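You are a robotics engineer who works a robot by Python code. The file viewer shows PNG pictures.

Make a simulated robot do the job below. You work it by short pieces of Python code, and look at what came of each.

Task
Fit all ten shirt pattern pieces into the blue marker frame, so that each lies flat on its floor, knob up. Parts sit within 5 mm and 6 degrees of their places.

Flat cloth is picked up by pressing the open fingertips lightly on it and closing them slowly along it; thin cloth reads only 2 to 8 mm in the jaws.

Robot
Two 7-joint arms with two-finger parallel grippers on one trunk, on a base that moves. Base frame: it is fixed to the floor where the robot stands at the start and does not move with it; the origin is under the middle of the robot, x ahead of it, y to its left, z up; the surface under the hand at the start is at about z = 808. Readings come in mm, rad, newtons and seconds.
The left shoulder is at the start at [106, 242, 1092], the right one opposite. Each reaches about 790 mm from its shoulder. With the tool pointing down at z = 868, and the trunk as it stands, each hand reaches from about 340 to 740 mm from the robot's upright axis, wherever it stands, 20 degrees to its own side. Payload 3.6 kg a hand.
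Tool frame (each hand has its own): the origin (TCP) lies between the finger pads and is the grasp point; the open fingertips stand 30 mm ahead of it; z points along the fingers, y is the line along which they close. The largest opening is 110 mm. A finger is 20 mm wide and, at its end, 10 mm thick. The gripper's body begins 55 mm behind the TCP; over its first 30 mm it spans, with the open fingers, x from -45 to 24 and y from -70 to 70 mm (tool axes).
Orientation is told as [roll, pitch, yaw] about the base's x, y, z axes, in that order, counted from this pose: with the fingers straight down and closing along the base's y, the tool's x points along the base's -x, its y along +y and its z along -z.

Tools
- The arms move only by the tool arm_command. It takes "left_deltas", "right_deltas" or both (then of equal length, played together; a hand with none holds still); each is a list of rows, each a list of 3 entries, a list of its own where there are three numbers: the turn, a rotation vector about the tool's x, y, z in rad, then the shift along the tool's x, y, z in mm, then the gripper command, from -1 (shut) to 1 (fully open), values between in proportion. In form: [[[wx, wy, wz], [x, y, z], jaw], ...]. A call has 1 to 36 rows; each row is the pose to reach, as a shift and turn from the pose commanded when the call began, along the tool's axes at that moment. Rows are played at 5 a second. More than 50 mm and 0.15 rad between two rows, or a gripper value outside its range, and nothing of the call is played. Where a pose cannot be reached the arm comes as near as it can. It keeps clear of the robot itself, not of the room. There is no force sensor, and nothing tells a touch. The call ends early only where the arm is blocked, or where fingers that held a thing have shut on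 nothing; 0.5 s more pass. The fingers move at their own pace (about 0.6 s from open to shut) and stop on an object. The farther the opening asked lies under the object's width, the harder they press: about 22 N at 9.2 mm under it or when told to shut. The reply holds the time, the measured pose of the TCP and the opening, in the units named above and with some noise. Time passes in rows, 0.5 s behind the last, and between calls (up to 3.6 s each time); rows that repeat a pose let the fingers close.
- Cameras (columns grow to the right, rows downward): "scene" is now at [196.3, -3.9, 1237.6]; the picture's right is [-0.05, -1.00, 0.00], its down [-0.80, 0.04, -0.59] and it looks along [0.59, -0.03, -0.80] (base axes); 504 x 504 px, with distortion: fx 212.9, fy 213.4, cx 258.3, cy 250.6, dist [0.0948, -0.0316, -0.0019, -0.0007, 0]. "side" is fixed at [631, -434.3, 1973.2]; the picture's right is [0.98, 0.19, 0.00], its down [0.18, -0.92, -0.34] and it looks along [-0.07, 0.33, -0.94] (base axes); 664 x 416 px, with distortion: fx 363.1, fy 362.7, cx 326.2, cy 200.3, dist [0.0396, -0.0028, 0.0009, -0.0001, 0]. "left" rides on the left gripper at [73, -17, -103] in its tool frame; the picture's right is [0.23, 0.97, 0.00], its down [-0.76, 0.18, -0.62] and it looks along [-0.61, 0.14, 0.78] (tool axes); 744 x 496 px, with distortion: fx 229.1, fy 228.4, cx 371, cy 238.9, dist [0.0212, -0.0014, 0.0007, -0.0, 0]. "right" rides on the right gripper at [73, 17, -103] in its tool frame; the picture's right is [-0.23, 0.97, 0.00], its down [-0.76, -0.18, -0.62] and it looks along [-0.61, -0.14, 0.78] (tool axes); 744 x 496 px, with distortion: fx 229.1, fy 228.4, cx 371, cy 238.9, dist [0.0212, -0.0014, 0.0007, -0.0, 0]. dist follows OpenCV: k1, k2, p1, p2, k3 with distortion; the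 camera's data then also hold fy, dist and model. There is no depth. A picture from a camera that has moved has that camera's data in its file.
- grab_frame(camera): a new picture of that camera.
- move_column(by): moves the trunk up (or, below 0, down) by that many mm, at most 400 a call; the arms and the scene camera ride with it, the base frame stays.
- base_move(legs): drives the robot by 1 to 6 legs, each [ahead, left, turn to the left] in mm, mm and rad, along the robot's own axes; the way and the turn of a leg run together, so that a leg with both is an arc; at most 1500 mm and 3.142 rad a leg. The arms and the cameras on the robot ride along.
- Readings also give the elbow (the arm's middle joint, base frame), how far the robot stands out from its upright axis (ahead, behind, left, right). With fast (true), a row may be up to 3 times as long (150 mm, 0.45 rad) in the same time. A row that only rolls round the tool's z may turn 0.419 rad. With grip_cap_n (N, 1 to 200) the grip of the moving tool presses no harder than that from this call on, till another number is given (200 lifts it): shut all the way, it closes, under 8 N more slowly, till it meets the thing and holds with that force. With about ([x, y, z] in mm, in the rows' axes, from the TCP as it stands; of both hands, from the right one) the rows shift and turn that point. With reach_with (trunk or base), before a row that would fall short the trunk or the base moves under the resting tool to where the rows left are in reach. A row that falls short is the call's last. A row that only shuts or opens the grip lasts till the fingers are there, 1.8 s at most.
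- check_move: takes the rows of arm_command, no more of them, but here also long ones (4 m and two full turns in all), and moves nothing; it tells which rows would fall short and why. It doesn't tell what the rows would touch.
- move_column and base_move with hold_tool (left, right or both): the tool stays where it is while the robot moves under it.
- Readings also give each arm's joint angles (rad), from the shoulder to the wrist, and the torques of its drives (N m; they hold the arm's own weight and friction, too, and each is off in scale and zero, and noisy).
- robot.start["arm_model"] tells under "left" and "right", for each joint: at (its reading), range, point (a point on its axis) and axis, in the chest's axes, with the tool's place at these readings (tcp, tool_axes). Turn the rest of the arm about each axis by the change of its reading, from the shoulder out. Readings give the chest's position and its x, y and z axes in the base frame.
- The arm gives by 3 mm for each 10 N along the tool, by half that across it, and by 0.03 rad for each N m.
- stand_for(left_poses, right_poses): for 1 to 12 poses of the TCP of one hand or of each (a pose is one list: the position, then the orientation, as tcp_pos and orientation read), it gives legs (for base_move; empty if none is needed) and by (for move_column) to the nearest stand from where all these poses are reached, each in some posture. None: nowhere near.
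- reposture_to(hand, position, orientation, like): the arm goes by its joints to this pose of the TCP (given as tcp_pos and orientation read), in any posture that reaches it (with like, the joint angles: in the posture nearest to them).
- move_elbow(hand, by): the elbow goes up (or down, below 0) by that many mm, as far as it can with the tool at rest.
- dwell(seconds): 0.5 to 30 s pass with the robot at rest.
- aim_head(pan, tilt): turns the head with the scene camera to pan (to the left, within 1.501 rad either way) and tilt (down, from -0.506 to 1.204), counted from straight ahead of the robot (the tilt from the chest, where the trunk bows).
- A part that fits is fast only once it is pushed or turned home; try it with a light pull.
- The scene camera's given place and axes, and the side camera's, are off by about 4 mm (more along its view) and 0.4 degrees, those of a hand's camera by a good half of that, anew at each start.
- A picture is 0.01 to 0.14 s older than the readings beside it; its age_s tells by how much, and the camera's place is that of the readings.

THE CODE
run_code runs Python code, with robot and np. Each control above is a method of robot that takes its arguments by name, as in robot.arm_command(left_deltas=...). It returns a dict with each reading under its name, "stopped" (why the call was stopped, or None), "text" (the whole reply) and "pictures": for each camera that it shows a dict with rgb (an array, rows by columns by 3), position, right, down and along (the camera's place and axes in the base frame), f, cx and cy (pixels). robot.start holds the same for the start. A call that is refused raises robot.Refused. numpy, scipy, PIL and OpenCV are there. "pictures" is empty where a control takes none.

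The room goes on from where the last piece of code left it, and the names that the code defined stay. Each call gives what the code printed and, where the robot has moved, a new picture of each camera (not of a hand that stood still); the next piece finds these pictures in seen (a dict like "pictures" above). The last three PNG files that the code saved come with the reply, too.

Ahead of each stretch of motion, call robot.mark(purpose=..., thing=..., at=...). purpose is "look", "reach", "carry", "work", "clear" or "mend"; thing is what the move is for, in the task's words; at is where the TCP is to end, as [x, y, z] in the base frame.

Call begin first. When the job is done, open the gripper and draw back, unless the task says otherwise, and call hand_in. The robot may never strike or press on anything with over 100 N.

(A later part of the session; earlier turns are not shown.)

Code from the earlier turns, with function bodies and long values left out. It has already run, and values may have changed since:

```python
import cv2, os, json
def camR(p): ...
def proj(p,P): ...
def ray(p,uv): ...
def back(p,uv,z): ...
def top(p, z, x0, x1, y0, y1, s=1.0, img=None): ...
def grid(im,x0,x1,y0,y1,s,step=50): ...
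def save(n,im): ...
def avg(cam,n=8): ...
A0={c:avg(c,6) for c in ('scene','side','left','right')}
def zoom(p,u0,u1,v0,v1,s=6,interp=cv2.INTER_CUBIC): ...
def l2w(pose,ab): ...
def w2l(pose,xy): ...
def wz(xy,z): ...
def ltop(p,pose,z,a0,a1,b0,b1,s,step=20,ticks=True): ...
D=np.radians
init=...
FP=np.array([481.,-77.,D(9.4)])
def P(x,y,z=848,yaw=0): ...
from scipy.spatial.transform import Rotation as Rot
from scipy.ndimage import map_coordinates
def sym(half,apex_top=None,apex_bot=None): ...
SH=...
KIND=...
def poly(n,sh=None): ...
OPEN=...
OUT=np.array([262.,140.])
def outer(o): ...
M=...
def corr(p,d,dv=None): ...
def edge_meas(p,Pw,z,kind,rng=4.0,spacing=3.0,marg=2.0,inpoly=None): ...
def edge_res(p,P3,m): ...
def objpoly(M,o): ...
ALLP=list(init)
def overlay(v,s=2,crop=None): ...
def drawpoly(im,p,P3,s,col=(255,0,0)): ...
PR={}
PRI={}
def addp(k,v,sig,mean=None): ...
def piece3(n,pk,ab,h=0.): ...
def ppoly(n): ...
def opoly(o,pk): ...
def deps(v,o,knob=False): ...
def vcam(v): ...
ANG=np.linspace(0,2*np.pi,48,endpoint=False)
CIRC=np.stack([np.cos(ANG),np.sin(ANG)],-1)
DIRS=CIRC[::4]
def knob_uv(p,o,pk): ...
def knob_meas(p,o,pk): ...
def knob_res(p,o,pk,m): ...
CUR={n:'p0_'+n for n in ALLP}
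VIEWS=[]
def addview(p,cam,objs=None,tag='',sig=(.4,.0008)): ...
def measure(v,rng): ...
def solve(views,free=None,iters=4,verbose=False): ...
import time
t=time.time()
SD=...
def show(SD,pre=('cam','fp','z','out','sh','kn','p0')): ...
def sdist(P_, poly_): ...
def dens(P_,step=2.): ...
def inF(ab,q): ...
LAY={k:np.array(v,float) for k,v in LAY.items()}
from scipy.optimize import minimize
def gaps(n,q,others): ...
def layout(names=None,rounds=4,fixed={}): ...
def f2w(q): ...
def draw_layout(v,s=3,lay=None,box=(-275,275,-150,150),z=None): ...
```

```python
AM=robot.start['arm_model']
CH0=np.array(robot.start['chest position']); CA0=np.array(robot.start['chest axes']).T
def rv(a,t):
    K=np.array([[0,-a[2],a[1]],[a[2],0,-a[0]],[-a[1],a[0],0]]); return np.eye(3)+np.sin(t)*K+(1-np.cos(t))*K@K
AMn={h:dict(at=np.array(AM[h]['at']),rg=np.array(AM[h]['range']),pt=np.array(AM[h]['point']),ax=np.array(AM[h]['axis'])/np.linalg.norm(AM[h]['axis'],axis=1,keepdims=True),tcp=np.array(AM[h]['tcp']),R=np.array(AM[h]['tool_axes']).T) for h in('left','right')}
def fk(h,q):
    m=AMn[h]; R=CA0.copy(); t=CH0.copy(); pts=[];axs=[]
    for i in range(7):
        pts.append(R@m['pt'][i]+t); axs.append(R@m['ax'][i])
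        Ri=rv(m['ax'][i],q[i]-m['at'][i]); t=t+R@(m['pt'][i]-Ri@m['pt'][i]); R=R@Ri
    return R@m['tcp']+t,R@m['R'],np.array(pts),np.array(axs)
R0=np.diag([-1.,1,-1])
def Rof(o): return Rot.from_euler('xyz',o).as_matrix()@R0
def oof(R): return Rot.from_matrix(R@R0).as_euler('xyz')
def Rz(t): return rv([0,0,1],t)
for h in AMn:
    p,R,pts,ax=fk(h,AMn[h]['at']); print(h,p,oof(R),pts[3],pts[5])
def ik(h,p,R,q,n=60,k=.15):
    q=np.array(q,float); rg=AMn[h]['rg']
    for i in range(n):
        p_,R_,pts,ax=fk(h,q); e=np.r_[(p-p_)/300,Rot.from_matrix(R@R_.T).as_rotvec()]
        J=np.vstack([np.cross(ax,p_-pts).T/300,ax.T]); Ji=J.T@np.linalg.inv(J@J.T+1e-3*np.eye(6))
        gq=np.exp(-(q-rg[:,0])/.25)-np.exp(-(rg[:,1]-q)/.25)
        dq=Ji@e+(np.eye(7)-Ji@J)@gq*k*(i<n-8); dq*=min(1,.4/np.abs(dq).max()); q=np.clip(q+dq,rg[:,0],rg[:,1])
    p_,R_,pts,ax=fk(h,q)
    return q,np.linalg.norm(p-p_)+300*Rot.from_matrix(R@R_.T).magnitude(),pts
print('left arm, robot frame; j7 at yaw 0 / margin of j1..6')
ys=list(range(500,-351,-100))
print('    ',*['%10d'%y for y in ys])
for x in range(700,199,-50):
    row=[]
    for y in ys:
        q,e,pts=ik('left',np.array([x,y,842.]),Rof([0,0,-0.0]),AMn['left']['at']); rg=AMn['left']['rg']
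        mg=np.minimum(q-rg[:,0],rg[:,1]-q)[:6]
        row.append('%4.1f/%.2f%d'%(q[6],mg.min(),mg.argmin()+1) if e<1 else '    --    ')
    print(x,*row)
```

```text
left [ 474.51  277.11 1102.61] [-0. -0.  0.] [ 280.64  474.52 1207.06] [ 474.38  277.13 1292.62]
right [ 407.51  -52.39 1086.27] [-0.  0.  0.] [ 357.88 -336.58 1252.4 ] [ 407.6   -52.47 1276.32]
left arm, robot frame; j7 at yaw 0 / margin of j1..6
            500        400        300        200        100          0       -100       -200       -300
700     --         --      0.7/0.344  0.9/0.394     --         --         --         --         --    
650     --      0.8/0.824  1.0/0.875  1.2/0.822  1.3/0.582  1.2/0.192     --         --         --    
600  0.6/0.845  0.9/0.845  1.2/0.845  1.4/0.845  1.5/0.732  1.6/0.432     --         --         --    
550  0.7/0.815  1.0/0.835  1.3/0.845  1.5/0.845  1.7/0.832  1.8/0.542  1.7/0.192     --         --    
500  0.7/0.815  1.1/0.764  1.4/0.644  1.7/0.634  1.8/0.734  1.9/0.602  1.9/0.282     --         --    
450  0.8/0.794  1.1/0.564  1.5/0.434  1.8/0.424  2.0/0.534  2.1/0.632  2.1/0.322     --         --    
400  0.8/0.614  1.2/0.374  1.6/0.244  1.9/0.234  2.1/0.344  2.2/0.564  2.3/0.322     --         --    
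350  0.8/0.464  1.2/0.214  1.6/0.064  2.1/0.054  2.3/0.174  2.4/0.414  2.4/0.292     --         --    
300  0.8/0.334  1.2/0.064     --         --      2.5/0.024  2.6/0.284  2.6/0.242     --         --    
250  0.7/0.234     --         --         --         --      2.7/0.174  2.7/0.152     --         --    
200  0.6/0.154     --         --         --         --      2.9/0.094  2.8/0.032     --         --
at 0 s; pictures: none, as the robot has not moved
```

```python
from scipy.interpolate import RegularGridInterpolator as RGI
gx=np.arange(0,751,30.); gy=np.arange(-240,841,30.); MG=np.zeros((len(gx),len(gy)))
for i,x in enumerate(gx):
    for j,y in enumerate(gy):
        r=np.hypot(x-106,y-242)
        if r<215 or r>620: MG[i,j]=-.2; continue
        q,e,pts=ik('left',np.array([x,y,850.]),Rof([0,0,0]),AMn['left']['at'],n=35); rg=AMn['left']['rg']
        MG[i,j]=min(np.minimum(q-rg[:,0],rg[:,1]-q)[:6].min(),(598-r)/110) if e<1 else -.1
mgf=RGI((gx,gy),MG,bounds_error=False,fill_value=-1)
def to_robot(st,xy):
    d=np.asarray(xy)[:2]-st[:2]; c,s=np.cos(st[2]),np.sin(st[2]); return np.array([c*d[0]+s*d[1],-s*d[0]+c*d[1]])
def stand_eval(st,jobs):
    L=[]
    for h,n in jobs:
        for xy in (PR['p0_'+n],f2w(LAY[n])):
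            r=to_robot(st,xy); L.append([r[0],r[1]*(1 if h=='left' else -1)])
    return mgf(np.array(L)),np.array(L)
th=PR['fp'][2]
def search(jobs,hs):
    for hd in hs:
        best=None
        for X in range(-60,111,10):
            for Y in range(-320,161,10):
                st=np.array([X*np.cos(th)-Y*np.sin(th),X*np.sin(th)+Y*np.cos(th),D(hd)]); m,L=stand_eval(st,jobs)
                if best is None or m.min()>best[0]: best=(m.min(),X,Y,st,m)
        print(hd,best)
print(1);search([('left','cuff2'),('left','slA'),('right','rf')],[-10,0,10])
print(2);search([('right','back'),('right','pocket'),('right','yoke'),('right','cuff1')],[15,20,25,30])
print(3);search([('left','lf'),('left','slB'),('left','collar')],[-20,-25,-30,-35])
print('1b');search([('left','cuff2'),('right','rf'),('right','back'),('right','pocket'),('right','yoke'),('right','cuff1')],[10,15,20,25])
print('2b');search([('left','lf'),('left','slB'),('left','collar'),('left','slA')],[-15,-25])
```

```text
1
-10 (np.float64(0.1049784466259277), -60, -100, array([ -42.65, -108.54,   -0.17]), array([0.1 , 0.46, 0.68, 0.64, 0.78, 0.14]))
0 (np.float64(0.27451413216655174), -60, -160, array([ -32.74, -167.71,    0.  ]), array([0.28, 0.48, 0.79, 0.56, 0.81, 0.27]))
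10 (np.float64(0.4385777103538874), -50, -210, array([ -14.62, -215.37,    0.17]), array([0.45, 0.52, 0.79, 0.46, 0.55, 0.44]))
2
15 (np.float64(0.28652536246566185), 90, -120, array([ 108.59, -103.48,    0.26]), array([0.32, 0.29, 0.29, 0.31, 0.54, 0.33, 0.64, 0.67]))
20 (np.float64(0.31776258123988294), 70, -150, array([  93.82, -136.37,    0.35]), array([0.33, 0.32, 0.34, 0.32, 0.49, 0.36, 0.67, 0.7 ]))
25 (np.float64(0.32142692851900695), 50, -190, array([  80.71, -179.13,    0.44]), array([0.32, 0.33, 0.39, 0.34, 0.4 , 0.35, 0.67, 0.71]))
30 (np.float64(0.3262905696269062), 40, -230, array([  77.45, -220.23,    0.52]), array([0.38, 0.34, 0.51, 0.33, 0.38, 0.34, 0.61, 0.72]))
3
-20 (np.float64(0.20150311457727405), 80, 0, array([78.9 , 13.22, -0.35]), array([0.2 , 0.21, 0.76, 0.21, 0.6 , 0.57]))
-25 (np.float64(0.2247466184744403), 80, 30, array([73.94, 42.81, -0.44]), array([0.3 , 0.22, 0.75, 0.24, 0.55, 0.61]))
-30 (np.float64(0.2549091814398352), 70, 60, array([59.12, 70.74, -0.52]), array([0.29, 0.25, 0.69, 0.29, 0.55, 0.66]))
-35 (np.float64(0.2843929315004638), 70, 100, array([ 52.52, 110.19,  -0.61]), array([0.33, 0.31, 0.65, 0.28, 0.52, 0.65]))
1b
10 (np.float64(-0.0634213812086888), 90, -180, array([ 118.5 , -162.66,    0.17]), array([-0.06,  0.19,  0.11,  0.55,  0.15, -0.02,  0.28,  0.43,  0.15, -0.05,  0.27,  0.35]))
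15 (np.float64(0.07485798595102923), 60, -180, array([  88.92, -167.61,    0.26]), array([0.08, 0.34, 0.16, 0.58, 0.07, 0.13, 0.18, 0.46, 0.09, 0.08, 0.37, 0.47]))
20 (np.float64(0.15302556345700155), 50, -180, array([  79.05, -169.26,    0.35]), array([0.17, 0.38, 0.16, 0.52, 0.15, 0.25, 0.24, 0.41, 0.23, 0.23, 0.52, 0.6 ]))
25 (np.float64(0.22117283955974285), 40, -160, array([  65.89, -151.19,    0.44]), array([0.23, 0.26, 0.22, 0.41, 0.22, 0.43, 0.23, 0.36, 0.4 , 0.45, 0.74, 0.78]))
2b
-15 (np.float64(0.0985966222839749), 80, -60, array([ 88.81, -45.96,  -0.26]), array([0.13, 0.11, 0.73, 0.28, 0.68, 0.62, 0.1 , 0.53]))
-25 (np.float64(0.09016584376315716), 50, -30, array([ 54.27, -21.33,  -0.44]), array([0.1 , 0.1 , 0.65, 0.47, 0.69, 0.8 , 0.09, 0.64]))
at 0 s; pictures: none, as the robot has not moved
```

```python
LAST=dict(robot.start)
def upd(r,pr=True):
    for k,v in r.items():
        if k not in('pictures',): LAST[k]=v
    if pr:
        print('stopped:',r['stopped'],'t',r.get('time'),'base',r.get('robot x, y, heading'),'chest',r.get('chest position'))
        for h in('left','right'): print(' ',h,r.get(h+'_tcp_pos'),r.get(h+'_orientation'),'gap',r.get(h+'_finger_gap'),'q',r.get(h+'_joint angles'))
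    return r
def leg_to(st):
    cur=np.array(LAST['robot x, y, heading']); d=to_robot(cur,st); t=st[2]-cur[2]
    if abs(t)<1e-3: return [float(d[0]),float(d[1]),0.]
    A=np.array([[np.sin(t),-(1-np.cos(t))],[1-np.cos(t),np.sin(t)]])/t; v=np.linalg.solve(A,d)
    return [float(v[0]),float(v[1]),float(t)]
def ride(st,h):
    cur=np.array(LAST['robot x, y, heading']); p=np.array(LAST[h+'_tcp_pos']); r=to_robot(cur,p)
    return [float(x) for x in Rz(st[2])@np.r_[r,p[2]]+[st[0],st[1],0]]
ST1=np.array([-15,-215,D(10)])
print(leg_to(ST1))
robot.mark(purpose='reach',thing='cuff pattern piece',at=ride(ST1,'left'))
r=upd(robot.base_move(legs=[leg_to(ST1)]))
print(r['text'],list(r['pictures']))
```

```text
[-34.79718401115973, -214.1905779748741, 0.17753292519943295]
stopped: None t 2.1 base [-16.0, -214.3, 0.179] chest [70.3, -201.7, 1096.1]
  left [402.6, 139.7, 1101.8] [-0.001, 0.0, 0.181] gap 110.2 q [2.41, 0.932, -1.703, 1.789, 2.847, -2.311, 1.74]
  right [394.9, -195.5, 1085.7] [0.0, 0.003, 0.179] gap 110.2 q [2.381, 0.4, -1.593, 1.88, -1.649, 1.953, -2.295]
time: 2.1
left_tcp_pos: [402.6, 139.7, 1101.8]
left_orientation: [-0.001, 0.0, 0.181]
left_finger_gap: 110.2
left_joint angles: [2.41, 0.932, -1.703, 1.789, 2.847, -2.311, 1.74]
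left_joint torques: [10.99, -3.5, 5.55, -2.23, 0.02, 0.0, -0.03]
left_elbow: [174.1, 299.0, 1209.1]
right_tcp_pos: [394.9, -195.5, 1085.7]
right_orientation: [0.0, 0.003, 0.179]
right_finger_gap: 110.2
right_joint angles: [2.381, 0.4, -1.593, 1.88, -1.649, 1.953, -2.295]
right_joint torques: [8.34, 1.6, 7.14, -4.31, 0.02, -0.11, 0.11]
right_elbow: [398.4, -483.9, 1252.6]
trunk travel left (down, up): [-210.0, 553.0]
robot x, y, heading: [-16.0, -214.3, 0.179]
stands out: [530.0, 289.0, 544.0, 391.0]
chest position: [70.3, -201.7, 1096.1]
chest axes: [[0.955, 0.1741, -0.2403], [-0.1793, 0.9838, 0.0004], [0.2364, 0.0427, 0.9707]]
head pan, tilt: [-0.054, 0.934] []
at 2 s; pictures: scene, right, left, side
```

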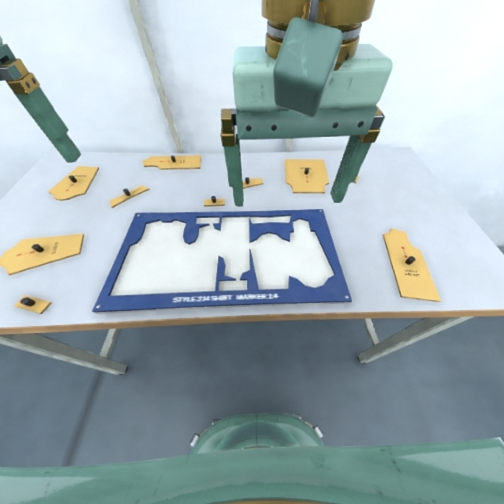

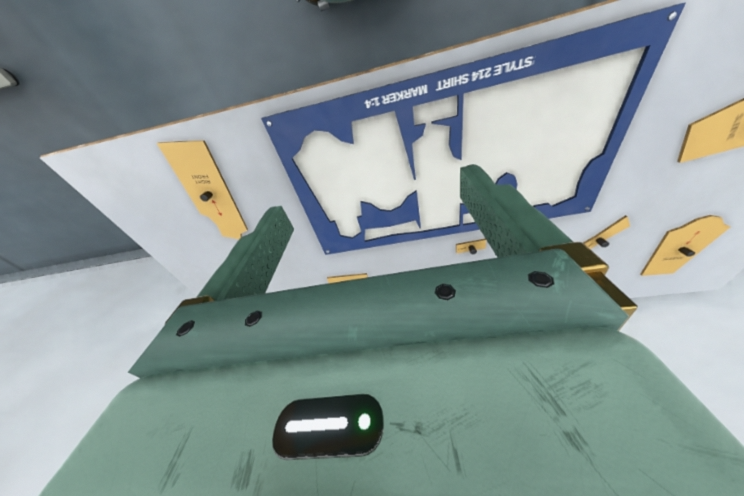

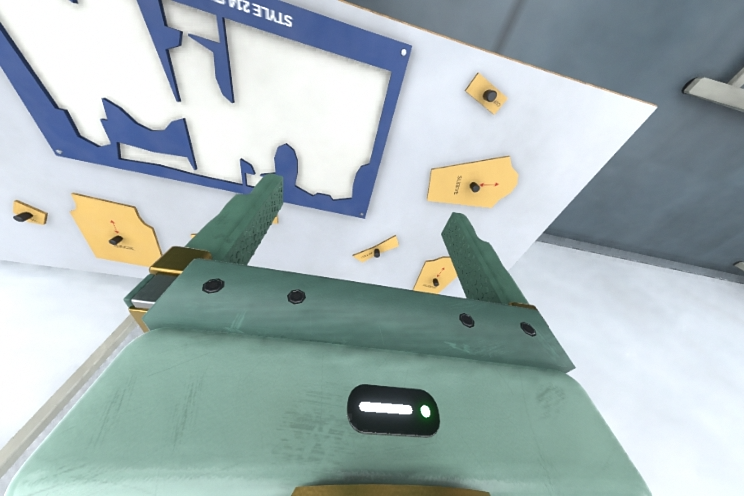

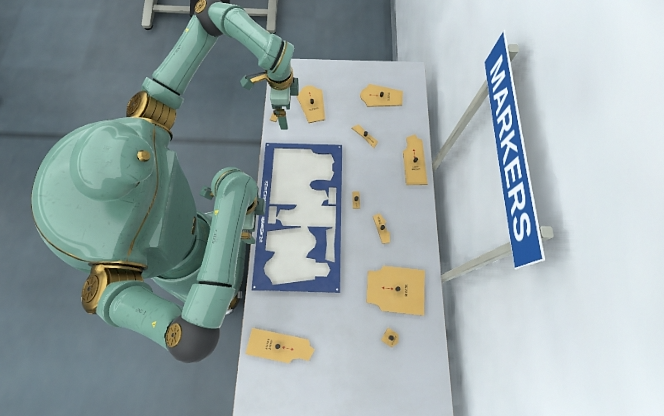

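```python
CT={'left':(np.array([73,-17,-103.]),),'right':(np.array([73,17,-103.]),)}
# camera axes in the tool frame (nominal): it looks at the fingertips' middle
def _cr(h):
    s=1 if h=='left' else -1
    al=np.array([-0.6064,0.1414*s,0.7825]); al/=np.linalg.norm(al); ri=np.cross([0,0,1],al); ri/=np.linalg.norm(ri); ri*=np.sign(ri[1]); return np.array([ri,np.cross(al,ri),al])
CRT={h:_cr(h) for h in CT}
def tool_from_cam(p,h):
    R=camR(p).T@CRT[h]; return np.asarray(p['position'])-R@CT[h][0],R
for c in('scene','left','right'):
    v=addview(avg(c,4),c,tag='st1')
    if c!='scene':
        for pp in (A0[c],v['p'],seen[c]):
            p,R=tool_from_cam(pp,c); print(c,p,oof(R)*1000)
for rng in(4,2):
    for v in VIEWS: measure(v,rng)
    SD=solve(VIEWS,None,4,True)
show(SD,('cam','dv','fp','z','out','p0','knob'))
```

```text
left [ 475.46  278.09 1099.84] [-0.57 -0.66  0.6 ]
left [ 402.67  140.91 1101.03] [ -0.32  -0.45 181.99]
left [ 402.67  140.91 1101.03] [ -0.32  -0.45 181.99]
right [ 408.76  -51.71 1085.27] [-0.05  0.37 -0.09]
right [ 395.16 -195.68 1085.62] [ -0.46   1.16 181.88]
right [ 395.16 -195.68 1085.62] [ -0.46   1.16 181.88]
n 6341 mad 0.159295362067511
n 6331 mad 0.15822449907667324
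cam_left [ 0.   -1.49 -4.78 -1.53  1.6   1.9 ] +- [1.05 1.1  1.48 1.03 1.21 1.42]
cam_right [ 1.97  1.07  3.24 -2.63 -5.69 -2.41] +- [1.04 1.06 1.44 1.02 1.19 1.4 ]
cam_scene [ 1.26 -0.62  2.15 -0.97  0.55 -4.57] +- [1.18 1.11 1.5  0.96 1.26 1.45]
cam_side [ 2.56 -0.56 -5.06 -0.86  5.72 -2.94] +- [2.29 1.98 1.79 1.52 1.87 1.77]
dv0 [ 0.18  0.02 -0.13 -0.12 -0.11 -0.09] +- [0.34 0.35 0.33 0.62 0.65 0.63]
dv1 [ 0.  0.  0.  0. -0.  0.] +- [0.01 0.01 0.01 0.01 0.01 0.01]
dv2 [ 0.06 -0.28  0.41  0.09 -0.46  0.46] +- [0.33 0.33 0.31 0.61 0.64 0.59]
dv3 [-0.01 -0.08 -0.02 -0.52  0.15  0.75] +- [0.33 0.32 0.3  0.6  0.66 0.59]
dv4 [-0.15 -0.07  0.12  0.04  0.14  0.15] +- [0.34 0.35 0.33 0.62 0.65 0.63]
dv5 [-0.23  0.21 -0.38 -0.02  0.41 -0.48] +- [0.33 0.33 0.31 0.62 0.64 0.59]
dv6 [ 0.09  0.19  0.    0.22 -0.17 -0.84] +- [0.33 0.32 0.3  0.6  0.66 0.59]
fp [479.76 -77.86   9.64] +- [1.17 0.99 0.1 ]
knob [ 5.4 18. ] +- [0.12 0.29]
out [259.83 137.96] +- [0.3  0.18]
p0_back [ 835.78 -263.94  185.49] +- [1.62 1.16 0.21]
p0_collar [647.71 262.28 234.73] +- [1.42 1.33 0.32]
p0_cuff1 [656.9    6.99  11.92] +- [1.2  1.02 0.7 ]
p0_cuff2 [303.77 284.7   -7.29] +- [1.33 1.16 0.49]
p0_lf [837.61 192.78 102.33] +- [1.45 1.39 0.59]
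p0_pocket [ 831.75 -409.11  -21.59] +- [1.75 1.3  1.16]
p0_rf [ 506.27 -497.83    0.17] +- [1.54 1.25 0.51]
p0_slA [427.45 358.77 114.72] +- [1.4  1.4  0.17]
p0_slB [680.61 442.09 185.06] +- [1.7  1.22 0.25]
p0_yoke [760.04 -76.    27.41] +- [1.51 1.19 0.52]
zf [814.77] +- [1.38]
zp [805.82] +- [1.41]
at 2 s; pictures: none, as the robot has not moved
```

```python
CMD={'left':dict(p=np.array([402.6,140.3,1101.2]),R=Rof([0,0,.1812]),yaw=.1812,gap=110.),'right':dict(p=np.array([395.,-195.6,1085.5]),R=Rof([0,0,.1812]),yaw=.1812,gap=110.)}
def ss(u,a=.3):
    u=np.clip(u,0,1); v=1/(1-a)
    return np.where(u<a,v*u*u/(2*a),np.where(u>1-a,1-v*(1-u)**2/(2*a),v*(u-a/2)))
def jaw(g): return float(np.clip(g/55-1,-1,1))
def plan(h,p,yaw,gap=None,zc=None,tilt=None,start=None,vmax=42.,wmax=.135,gapt=(0,.8),lead=None):
    """flowing path: up to zc, across, down; returns list of (p,R,yaw,gap)"""
    c=start or CMD[h]; p=np.array(p,float); gap=c['gap'] if gap is None else gap
    dxy=np.linalg.norm(p[:2]-c['p'][:2]); dy=yaw-c['yaw']
    t0=Rot.from_matrix(c['R']@(Rz(c['yaw'])@R0).T).as_rotvec(); t1=np.zeros(3) if tilt is None else np.array(tilt,float)
    def at(t):
        if zc is None:
            u=ss(t/T); pos=c['p']+(p-c['p'])*u
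        else:
            u=ss((t-ta)/Tx,ra); pos=c['p']+np.r_[(p-c['p'])[:2]*u,up*ss(t/Tu,.5)-dn*ss((t-td)/Td,.5)]
        y=c['yaw']+dy*u; g=c['gap']+(gap-c['gap'])*np.clip((t/T-gapt[0])/(gapt[1]-gapt[0]),0,1)
        return dict(p=pos,R=Rot.from_rotvec(t0+(t1-t0)*u).as_matrix()@Rz(y)@R0,yaw=float(y),gap=float(g))
    if zc is None:
        d=np.linalg.norm(p-c['p']); T=max(d/vmax/.7,abs(dy)/wmax/.7,np.sqrt(d)*.55,1)
    else:
        up=zc-c['p'][2]; dn=zc-p[2]
        Tc=max(dxy/vmax,abs(dy)/wmax); Tx=max(Tc+3,np.sqrt(dxy)*.55,Tc/.7 if Tc<7 else 0); ra=min(.45,3/Tx)
        Tu=max(1,np.sqrt(abs(up))*.62); Td=max(1,np.sqrt(abs(dn))*.7)
        ta=(.4*Tu if up>8 else 0) if lead is None else lead; td=max(ta+Tx-.6*Td,.6*Tu) if dn>8 else ta+Tx-Td; T=max(td+Td,Tu,ta+Tx)
    N=int(np.ceil(T))
    while True:
        L=[at(T*(i+1)/N) for i in range(N)]; Q=[c]+L
        if max(np.linalg.norm(a['p']-b['p']) for a,b in zip(Q,L))<49 and max(Rot.from_matrix(a['R'].T@b['R']).magnitude() for a,b in zip(Q,L))<.148: return L
        N+=1
def rows(h,L):
    c=CMD[h]; out=[]; prev=np.zeros(3)
    for w in L:
        r=Rot.from_matrix(c['R'].T@w['R']).as_rotvec(); n=np.linalg.norm(r)
        if n>1e-6:
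            r2=r*(1-2*np.pi/n)
            if np.linalg.norm(r2-prev)<np.linalg.norm(r-prev): r=r2
        prev=r
        out.append([[float(x) for x in r],[float(x) for x in c['R'].T@(w['p']-c['p'])],jaw(w['gap'])])
    return out
def both(paths):
    n=max(len(L) for L in paths.values()); return {h:L+[L[-1]]*(n-len(L)) for h,L in paths.items()}
def check(**paths):
    paths=both(paths); r=robot.check_move(**{h+'_deltas':rows(h,L) for h,L in paths.items()}); print(len(list(paths.values())[0]),'rows:',r['text']); return r
LOG=[]
def go(**paths):
    paths=both(paths); r=robot.arm_command(**{h+'_deltas':rows(h,L) for h,L in paths.items()}); upd(r,False)
    for h,L in paths.items():
        CMD[h]=dict(L[-1]); e=np.array(r[h+'_tcp_pos'])-CMD[h]['p']; eo=Rot.from_matrix(Rof(r[h+'_orientation'])@CMD[h]['R'].T).as_rotvec()
        LOG.append((h,dict(CMD[h]),e,eo))
        print(h,len(L),'rows t',r['time'],'cmd',CMD[h]['p'],round(np.degrees(CMD[h]['yaw']),2),'err',e,eo*1000,'gap',r[h+'_finger_gap'],'q',r[h+'_joint angles'],'chest',r['chest position'])
    if r['stopped']: print('STOPPED',r['stopped'],r['text']); raise RuntimeError('stopped')
    return r
def knobxy(n): return l2w(PR[CUR[n]],PR['kn_'+KIND[n]])
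LL=plan('left',np.r_[knobxy('cuff2'),875],PR['p0_cuff2'][2],gap=40)
LR=plan('right',np.r_[knobxy('rf'),890],D(-60),gap=40)
check(left=LL,right=LR);
```

```text
13 rows: every row is in reach
at 2 s; pictures: scene, side
```

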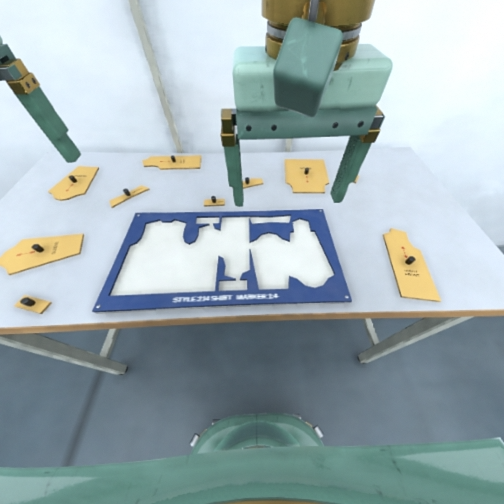

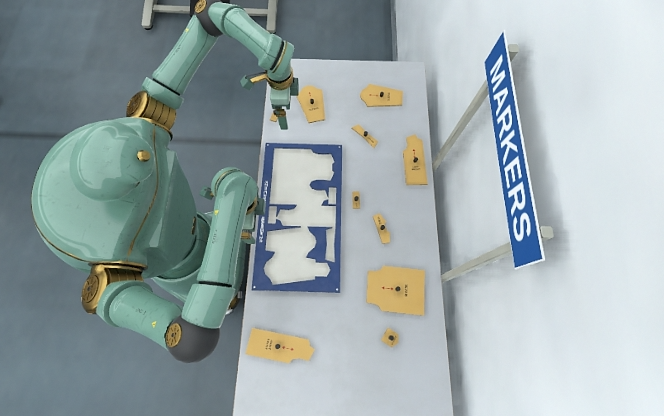

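```python
def mark(purpose,thing,p): robot.mark(purpose=purpose,thing=thing,at=[float(x) for x in p])
mark('reach','cuff pattern piece',LL[-1]['p'])
r=go(left=LL,right=LR)
for c in('left','right','scene'):
    v=addview(avg(c,4),c,tag='pre1',sig=(.5,.001))
for rng in(8,3,2):
    for v in VIEWS[-3:]: measure(v,rng)
    SD=solve(VIEWS,None if rng<5 else (lambda k:not k.startswith(('sh_','open','kn'))),4,True)
show(SD,('cam','fp','z','out','p0_cuff2','p0_rf','kn','sh_cuff','sh_front'))
save('z1.png',overlay(VIEWS[-3],3,(120,620,0,300))) if False else None
def overlay(v,s=2,crop=None):
    p=vcam(v); im=np.ascontiguousarray(np.clip(cv2.resize(p['rgb'],None,fx=s,fy=s,interpolation=cv2.INTER_CUBIC),0,255).astype(np.uint8))
    for o,pk in v['objs'].items():
        if pk is None or o not in v['m']: continue
        P3,k=opoly(o,pk); drawpoly(im,p,P3,s)
        for r in v['m'][o]: cv2.circle(im,(int((r[2]+.5)*s),int((r[3]+.5)*s)),1,(0,200,0),-1)
        if o in v['k']:
            hull=cv2.convexHull((((knob_uv(p,o,pk)+.5)*s-.5)*16).astype(np.int32)); cv2.polylines(im,[hull],True,(0,255,255),1,cv2.LINE_AA,4)
    if crop: im=im[crop[2]*s:crop[3]*s,crop[0]*s:crop[1]*s]
    return im
save('z1.png',overlay(VIEWS[-3],3,(120,620,0,300)));save('z2.png',overlay(VIEWS[-2],3,(120,620,0,300)))
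```

```text
left 13 rows t 5.7 cmd [303.77 284.7  875.  ] -7.29 err [ 0.03 -0.4   0.4 ] [-3.23 -1.6  -0.69] gap 40.4 q [1.82, 1.559, -1.669, 2.072, 2.089, -1.794, 0.768] chest [69.5, -201.9, 1097.0]
right 13 rows t 5.7 cmd [ 506.81 -498.11  890.  ] -60.0 err [0.59 1.61 0.5 ] [-3.73  2.47 -2.81] gap 40.0 q [2.077, 1.258, -1.92, 1.972, -2.075, 1.751, -1.754] chest [69.5, -201.9, 1097.0]
n 7881 mad 0.167118690054177
n 7874 mad 0.15781009866894508
n 7866 mad 0.1583213681551616
cam_left [-0.25 -0.99 -4.05 -1.59  2.66  0.58] +- [0.69 0.95 1.24 0.82 0.94 1.03]
cam_right [ 2.2   1.25  4.08 -2.94 -4.96 -3.36] +- [0.6  0.89 1.14 0.96 1.   1.06]
cam_scene [ 1.37 -1.27  2.81 -1.03 -0.25 -5.48] +- [0.71 0.92 1.18 0.8  1.01 1.07]
cam_side [ 3.04 -0.77 -4.27 -0.77  5.91 -4.25] +- [2.23 1.92 1.54 1.47 1.8  1.33]
fp [480.47 -77.46   9.72] +- [0.65 0.59 0.07]
kn_back [-0.    1.72] +- [0.01 1.07]
kn_collar [-0.   -0.62] +- [0.01 1.04]
kn_cuff [-0.  0.] +- [0.01 0.01]
kn_front [0.39 0.47] +- [0.48 0.74]
kn_pocket [-0.    1.17] +- [0.01 1.3 ]
kn_sleeve [0.   0.84] +- [0.01 0.89]
kn_yoke [ 0.   -1.08] +- [0.01 1.11]
knob [ 5.46 17.84] +- [0.1  0.25]
out [259.67 137.94] +- [0.23 0.15]
p0_cuff2 [304.21 284.7   -7.29] +- [0.88 0.7  0.31]
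p0_rf [ 507.58 -497.07    0.14] +- [0.97 0.76 0.47]
sh_cuff [30.24 12.38] +- [0.1 0.1]
sh_front [-35.14 -89.51  38.72 -89.51  38.52  41.09  26.03  49.97  19.77  68.69  21.18  97.44 -12.34 108.93 -18.68  93.55 -35.5   85.21] +- 
zf [814.84] +- [1.33]
zp [805.87] +- [1.35]
at 6 s; pictures: scene, right, left, side, z1.png, z2.png
```

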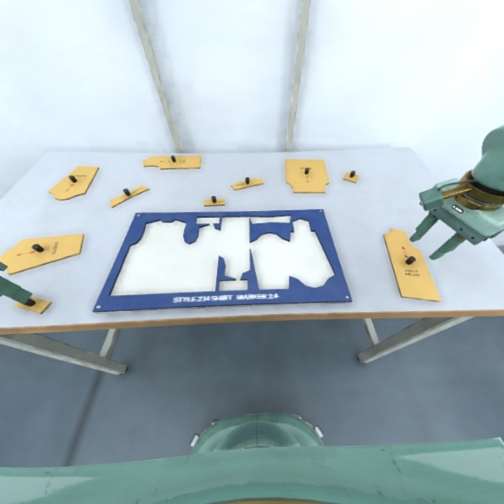

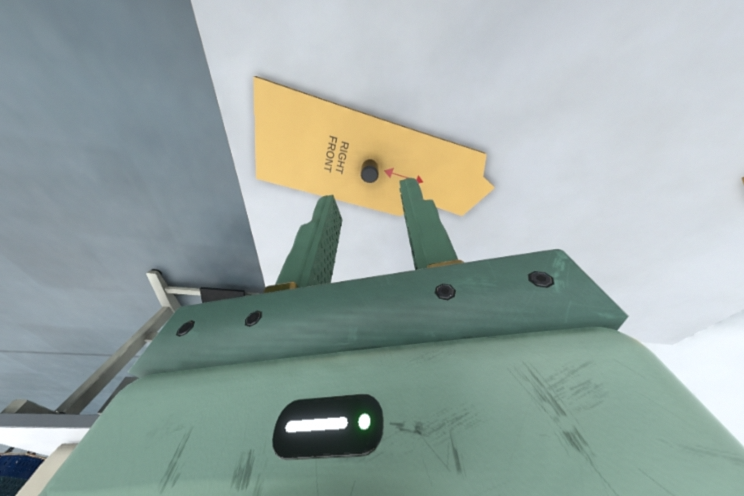

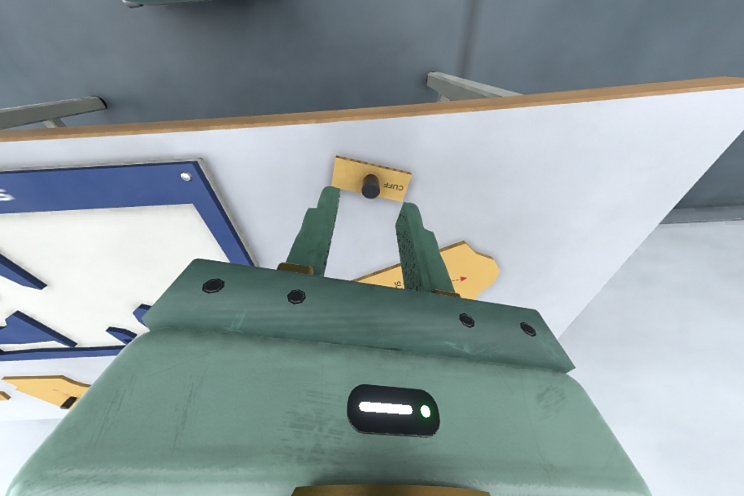

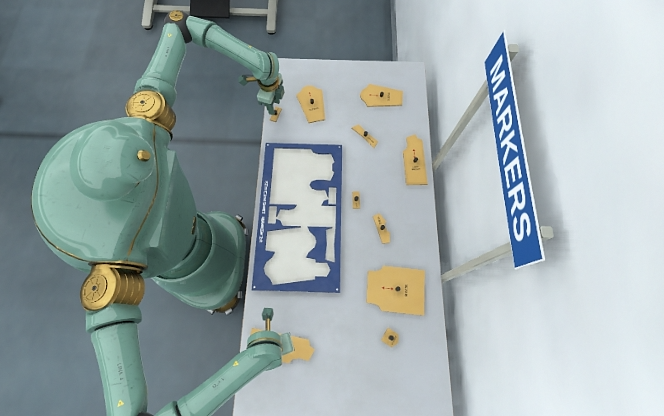

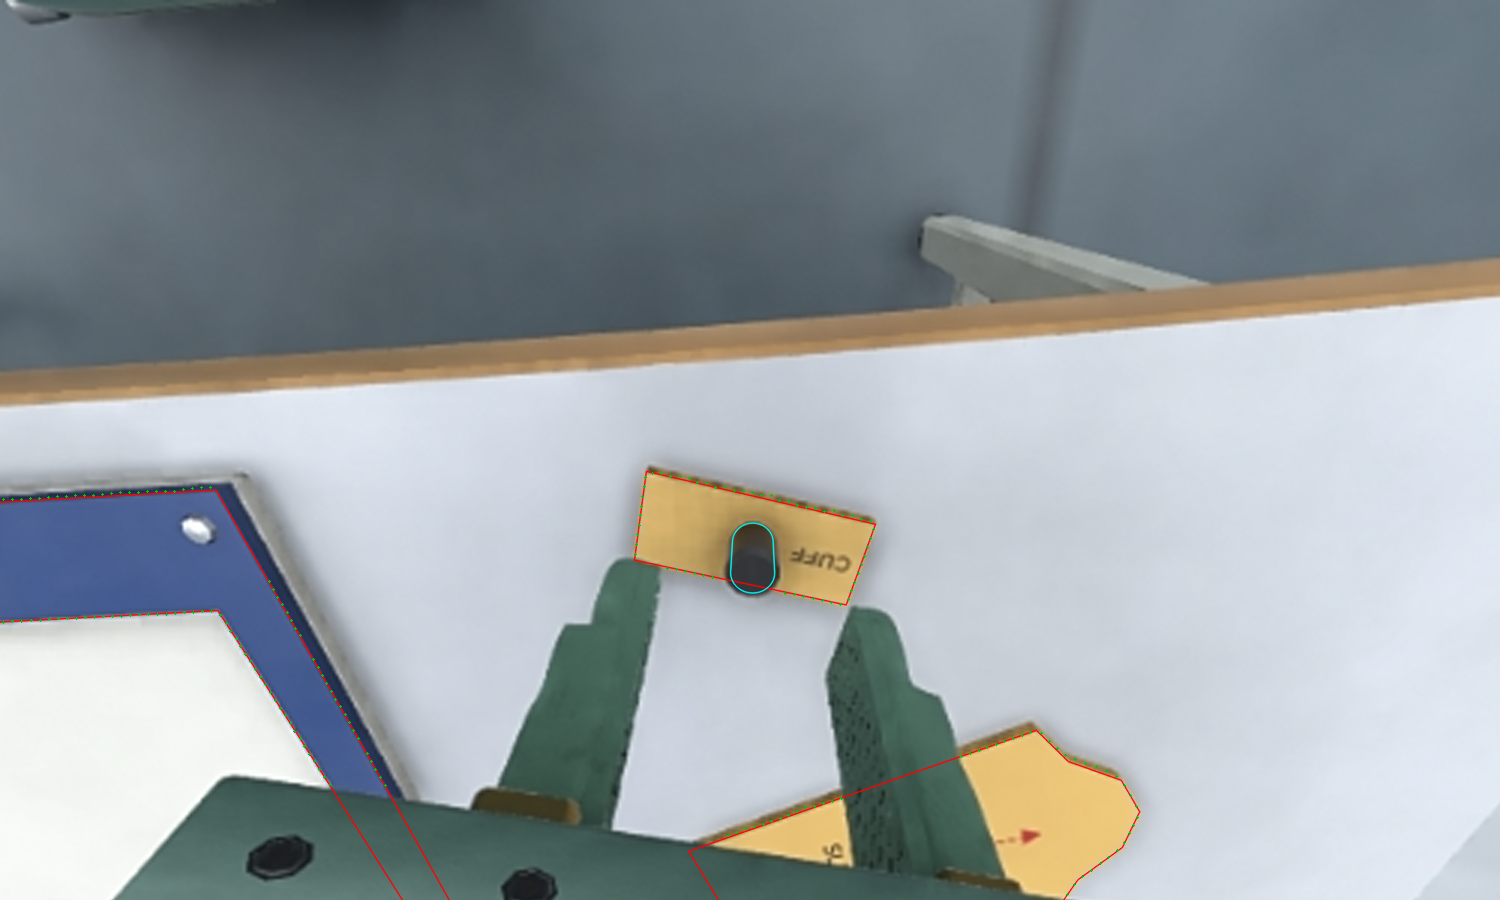

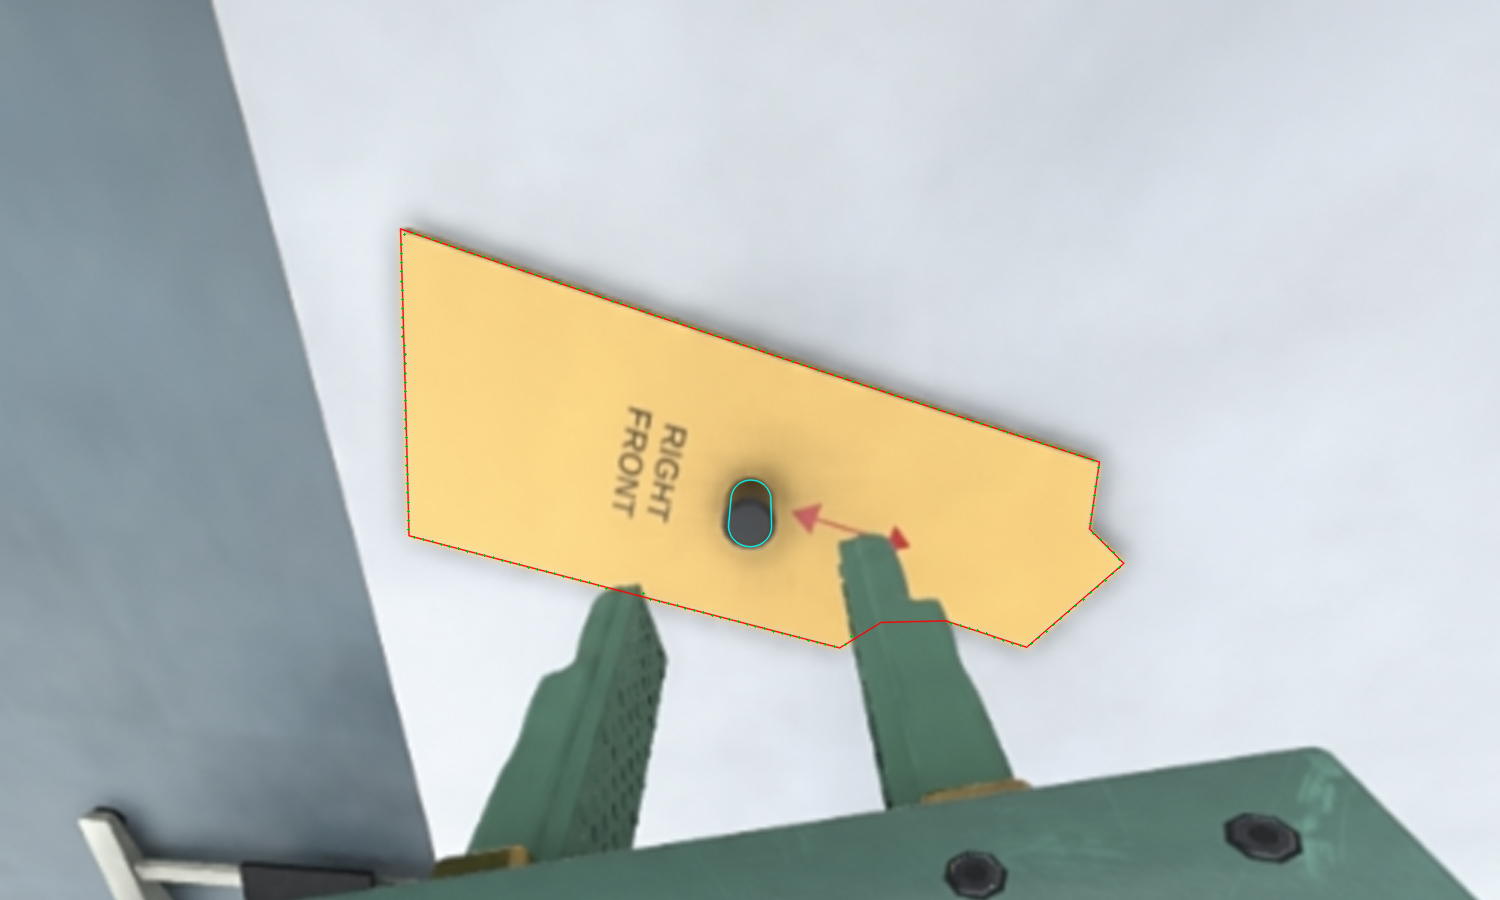

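```python
def toolpose(v):
    h=v['cam']; p=corr(v['p'],np.zeros(6),PR[v['dv']]); return tool_from_cam(p,h)
def tipview(v,gap,crop,s=8):
    p=vcam(v); t,R=toolpose(v)
    im=np.ascontiguousarray(np.clip(cv2.resize(p['rgb'],None,fx=s,fy=s,interpolation=cv2.INTER_CUBIC),0,255).astype(np.uint8))
    for sg in(-1,1):
        Q=np.array([[10,sg*gap/2,-10],[10,sg*gap/2,30],[-10,sg*gap/2,30],[-10,sg*gap/2,-10]])@R.T+t
        drawpoly(im,p,Q,s)
    return im[crop[2]*s:crop[3]*s,crop[0]*s:crop[1]*s]
save('z1.png',np.vstack([tipview(VIEWS[-3],40,(290,460,145,255),7),tipview(VIEWS[-2],40,(290,460,150,255),7)]))
v=VIEWS[-3]; p=vcam(v); s=5
im=np.ascontiguousarray(np.clip(cv2.resize(p['rgb'],None,fx=s,fy=s,interpolation=cv2.INTER_CUBIC),0,255).astype(np.uint8))
save('z2.png',im[145*s:420*s,0:280*s])
def wallprof(v,o,i,t0=.3,t1=.7):
    p=vcam(v); P3,k=opoly(o,v['objs'][o]); a=P3[i]; b=P3[(i+1)%len(P3)]
    for dz in np.arange(2,-16,-1.):
        uv=proj(p,a+(b-a)*np.linspace(t0,t1,30)[:,None]+[0,0,dz]); print(dz,[int(map_coordinates(p['rgb'][...,c],[uv[:,1],uv[:,0]],order=1).mean()) for c in range(3)],end='; ')
    print()
wallprof(v,'out',2,.65,.95)
wallprof(v,'yoke',7)
wallprof(v,'slA',6,.1,.9)
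wallprof(v,'slA',7,.03,.12)
```

```text
2.0 [74, 94, 144]; 1.0 [71, 90, 136]; 0.0 [52, 70, 110]; -1.0 [39, 54, 89]; -2.0 [38, 52, 84]; -3.0 [38, 51, 80]; -4.0 [40, 51, 75]; -5.0 [67, 75, 92]; -6.0 [127, 133, 141]; -7.0 [152, 155, 157]; -8.0 [143, 146, 143]; -9.0 [139, 140, 136]; -10.0 [136, 138, 134]; -11.0 [134, 136, 133]; -12.0 [134, 137, 136]; -13.0 [138, 142, 144]; -14.0 [143, 147, 152]; -15.0 [147, 152, 158]; 
2.0 [120, 151, 141]; 1.0 [120, 151, 141]; 0.0 [120, 151, 141]; -1.0 [119, 151, 141]; -2.0 [119, 151, 140]; -3.0 [119, 151, 141]; -4.0 [120, 151, 141]; -5.0 [120, 151, 141]; -6.0 [120, 151, 141]; -7.0 [119, 151, 141]; -8.0 [119, 151, 140]; -9.0 [119, 150, 140]; -10.0 [118, 149, 139]; -11.0 [117, 148, 138]; -12.0 [116, 147, 137]; -13.0 [116, 147, 136]; -14.0 [116, 147, 136]; -15.0 [117, 148, 137]; 
2.0 [221, 189, 126]; 1.0 [212, 182, 123]; 0.0 [201, 174, 119]; -1.0 [189, 165, 116]; -2.0 [179, 157, 115]; -3.0 [172, 154, 117]; -4.0 [170, 154, 124]; -5.0 [171, 158, 133]; -6.0 [173, 163, 143]; -7.0 [175, 168, 153]; -8.0 [178, 173, 163]; -9.0 [180, 177, 171]; -10.0 [181, 180, 177]; -11.0 [182, 183, 183]; -12.0 [183, 185, 187]; -13.0 [184, 187, 191]; -14.0 [185, 189, 194]; -15.0 [187, 191, 197]; 
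2.0 [234, 198, 126]; 1.0 [223, 188, 122]; 0.0 [182, 150, 90]; -1.0 [144, 115, 63]; -2.0 [133, 107, 62]; -3.0 [129, 107, 72]; -4.0 [136, 120, 95]; -5.0 [162, 153, 139]; -6.0 [182, 179, 174]; -7.0 [184, 185, 186]; -8.0 [183, 187, 191]; -9.0 [185, 189, 195]; -10.0 [188, 193, 199]; -11.0 [192, 197, 203]; -12.0 [194, 200, 207]; -13.0 [196, 202, 209]; -14.0 [198, 203, 210]; -15.0 [198, 204, 211];
at 6 s; pictures: z1.png, z2.png
```

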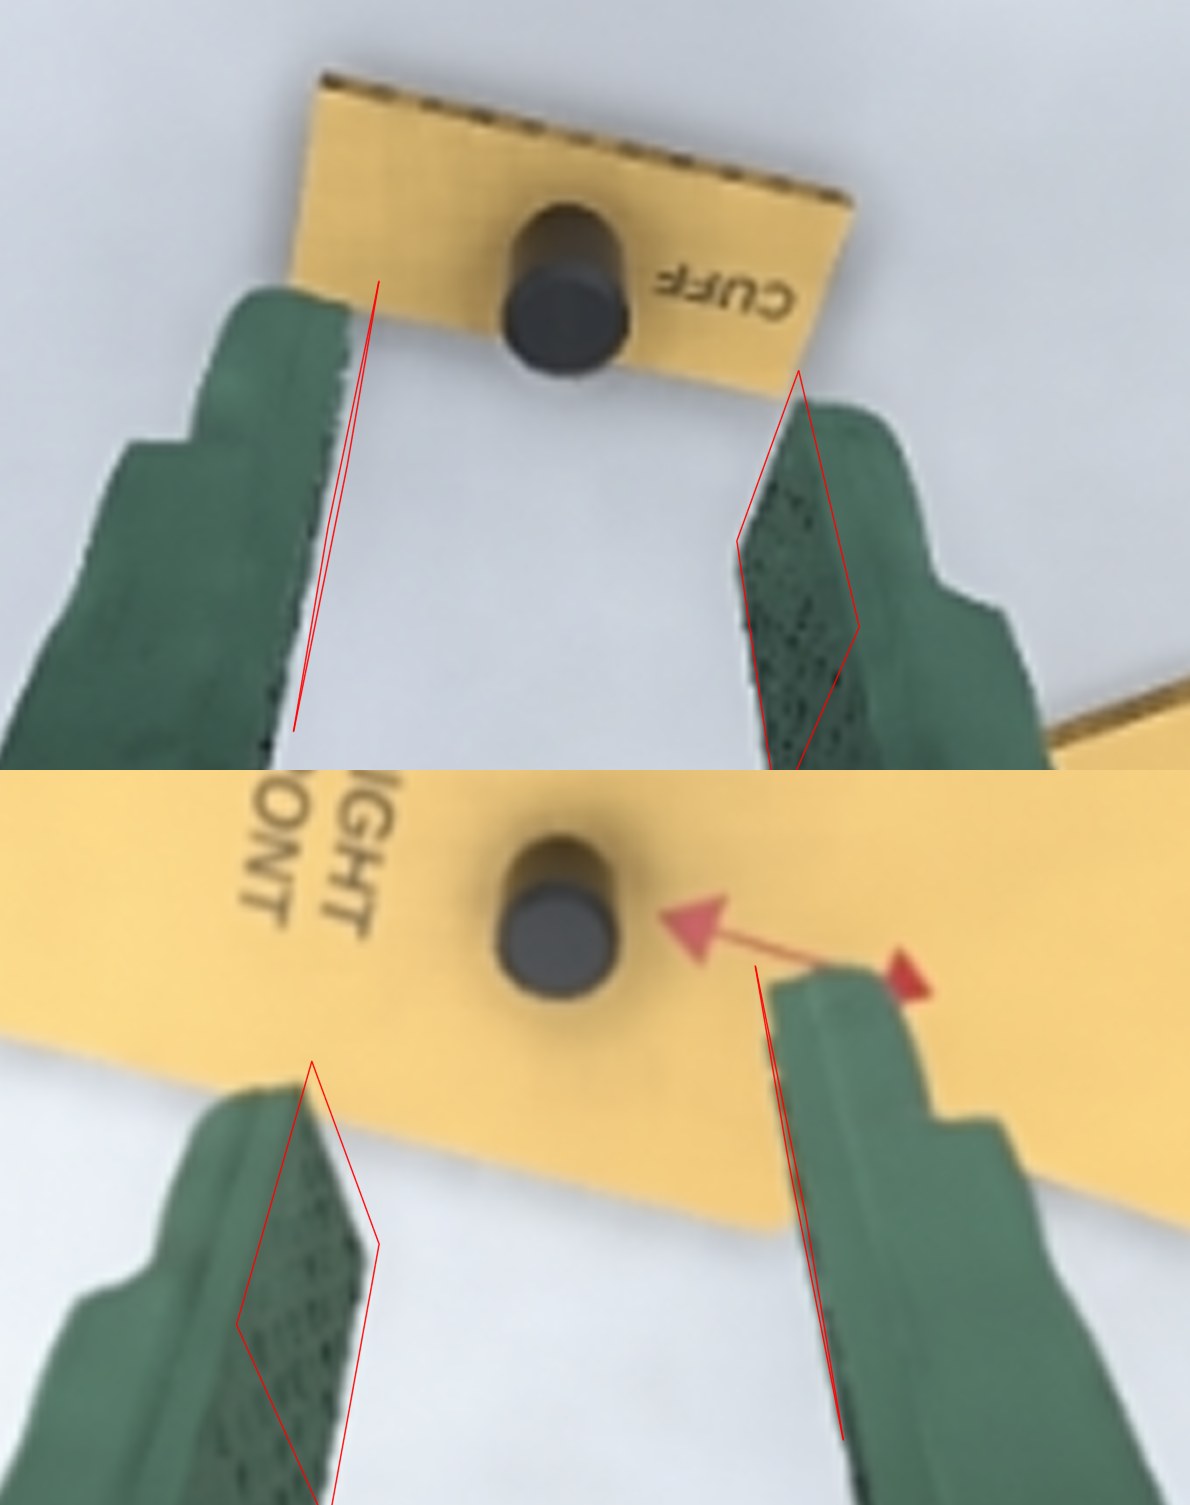

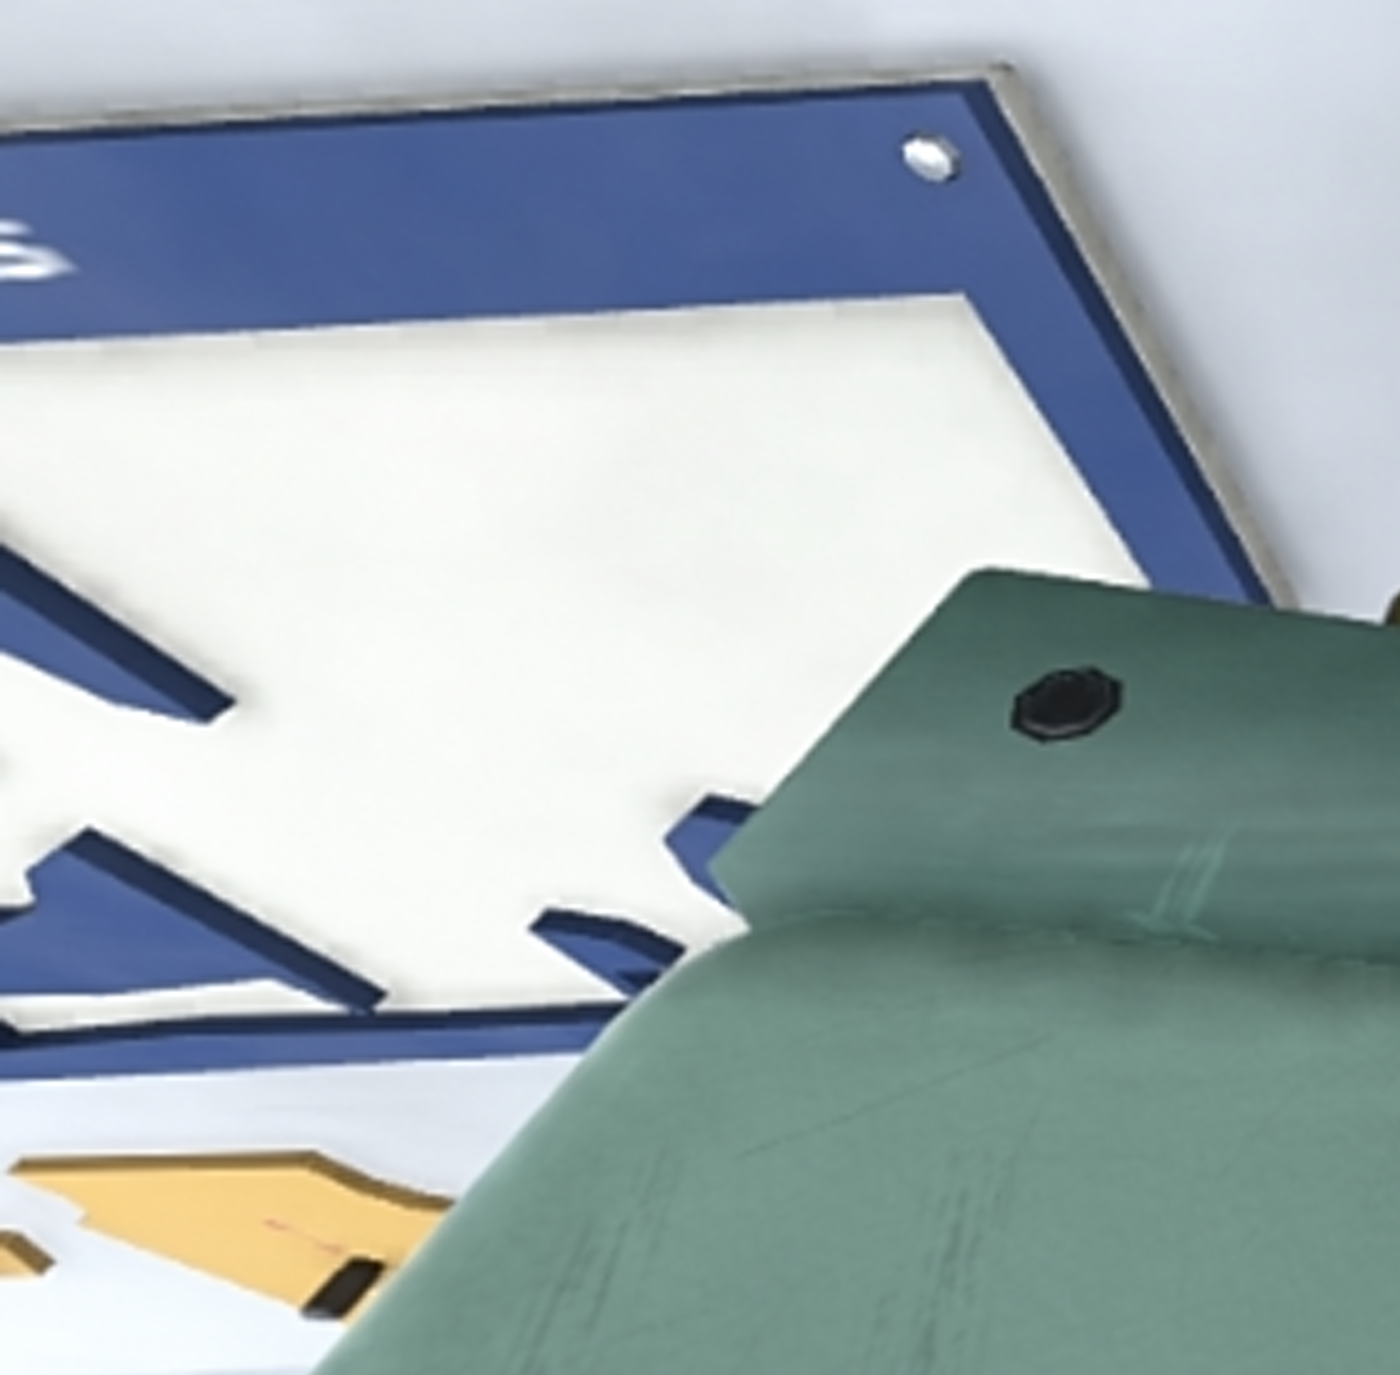

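```python
def fmask(p):
    c=cv2.resize(p['rgb'].astype(np.float32),None,fx=6,fy=6,interpolation=cv2.INTER_CUBIC); return c
ims=[]
for v,pts in ((VIEWS[5],[(280,176),(455,213)]),(VIEWS[7],[(338,189),(404,202)]),(VIEWS[6],[(280,207),(463,167)]),(VIEWS[8],[(332,195),(401,181)])):
    row=[]
    for u,w in pts:
        im=np.ascontiguousarray(np.clip(zoom(v['p'],u-15,u+15,w-8,w+32,12),0,255).astype(np.uint8))
        for k in range(0,41,5):
            cv2.line(im,(0,k*12+6),(6,k*12+6),(255,0,0)); cv2.putText(im,str(w-8+k),(7,k*12+10),0,.35,(255,0,0)); cv2.line(im,(k*12+6,0),(k*12+6,6),(255,0,0)); cv2.putText(im,str(u-15+k),(k*12-4,18),0,.35,(255,0,0))
        row.append(im)
    ims.append(np.hstack(row))
save('z1.png',np.vstack([np.hstack(ims[:2]),np.hstack(ims[2:])]))
```

```text
at 6 s; pictures: z1.png
```

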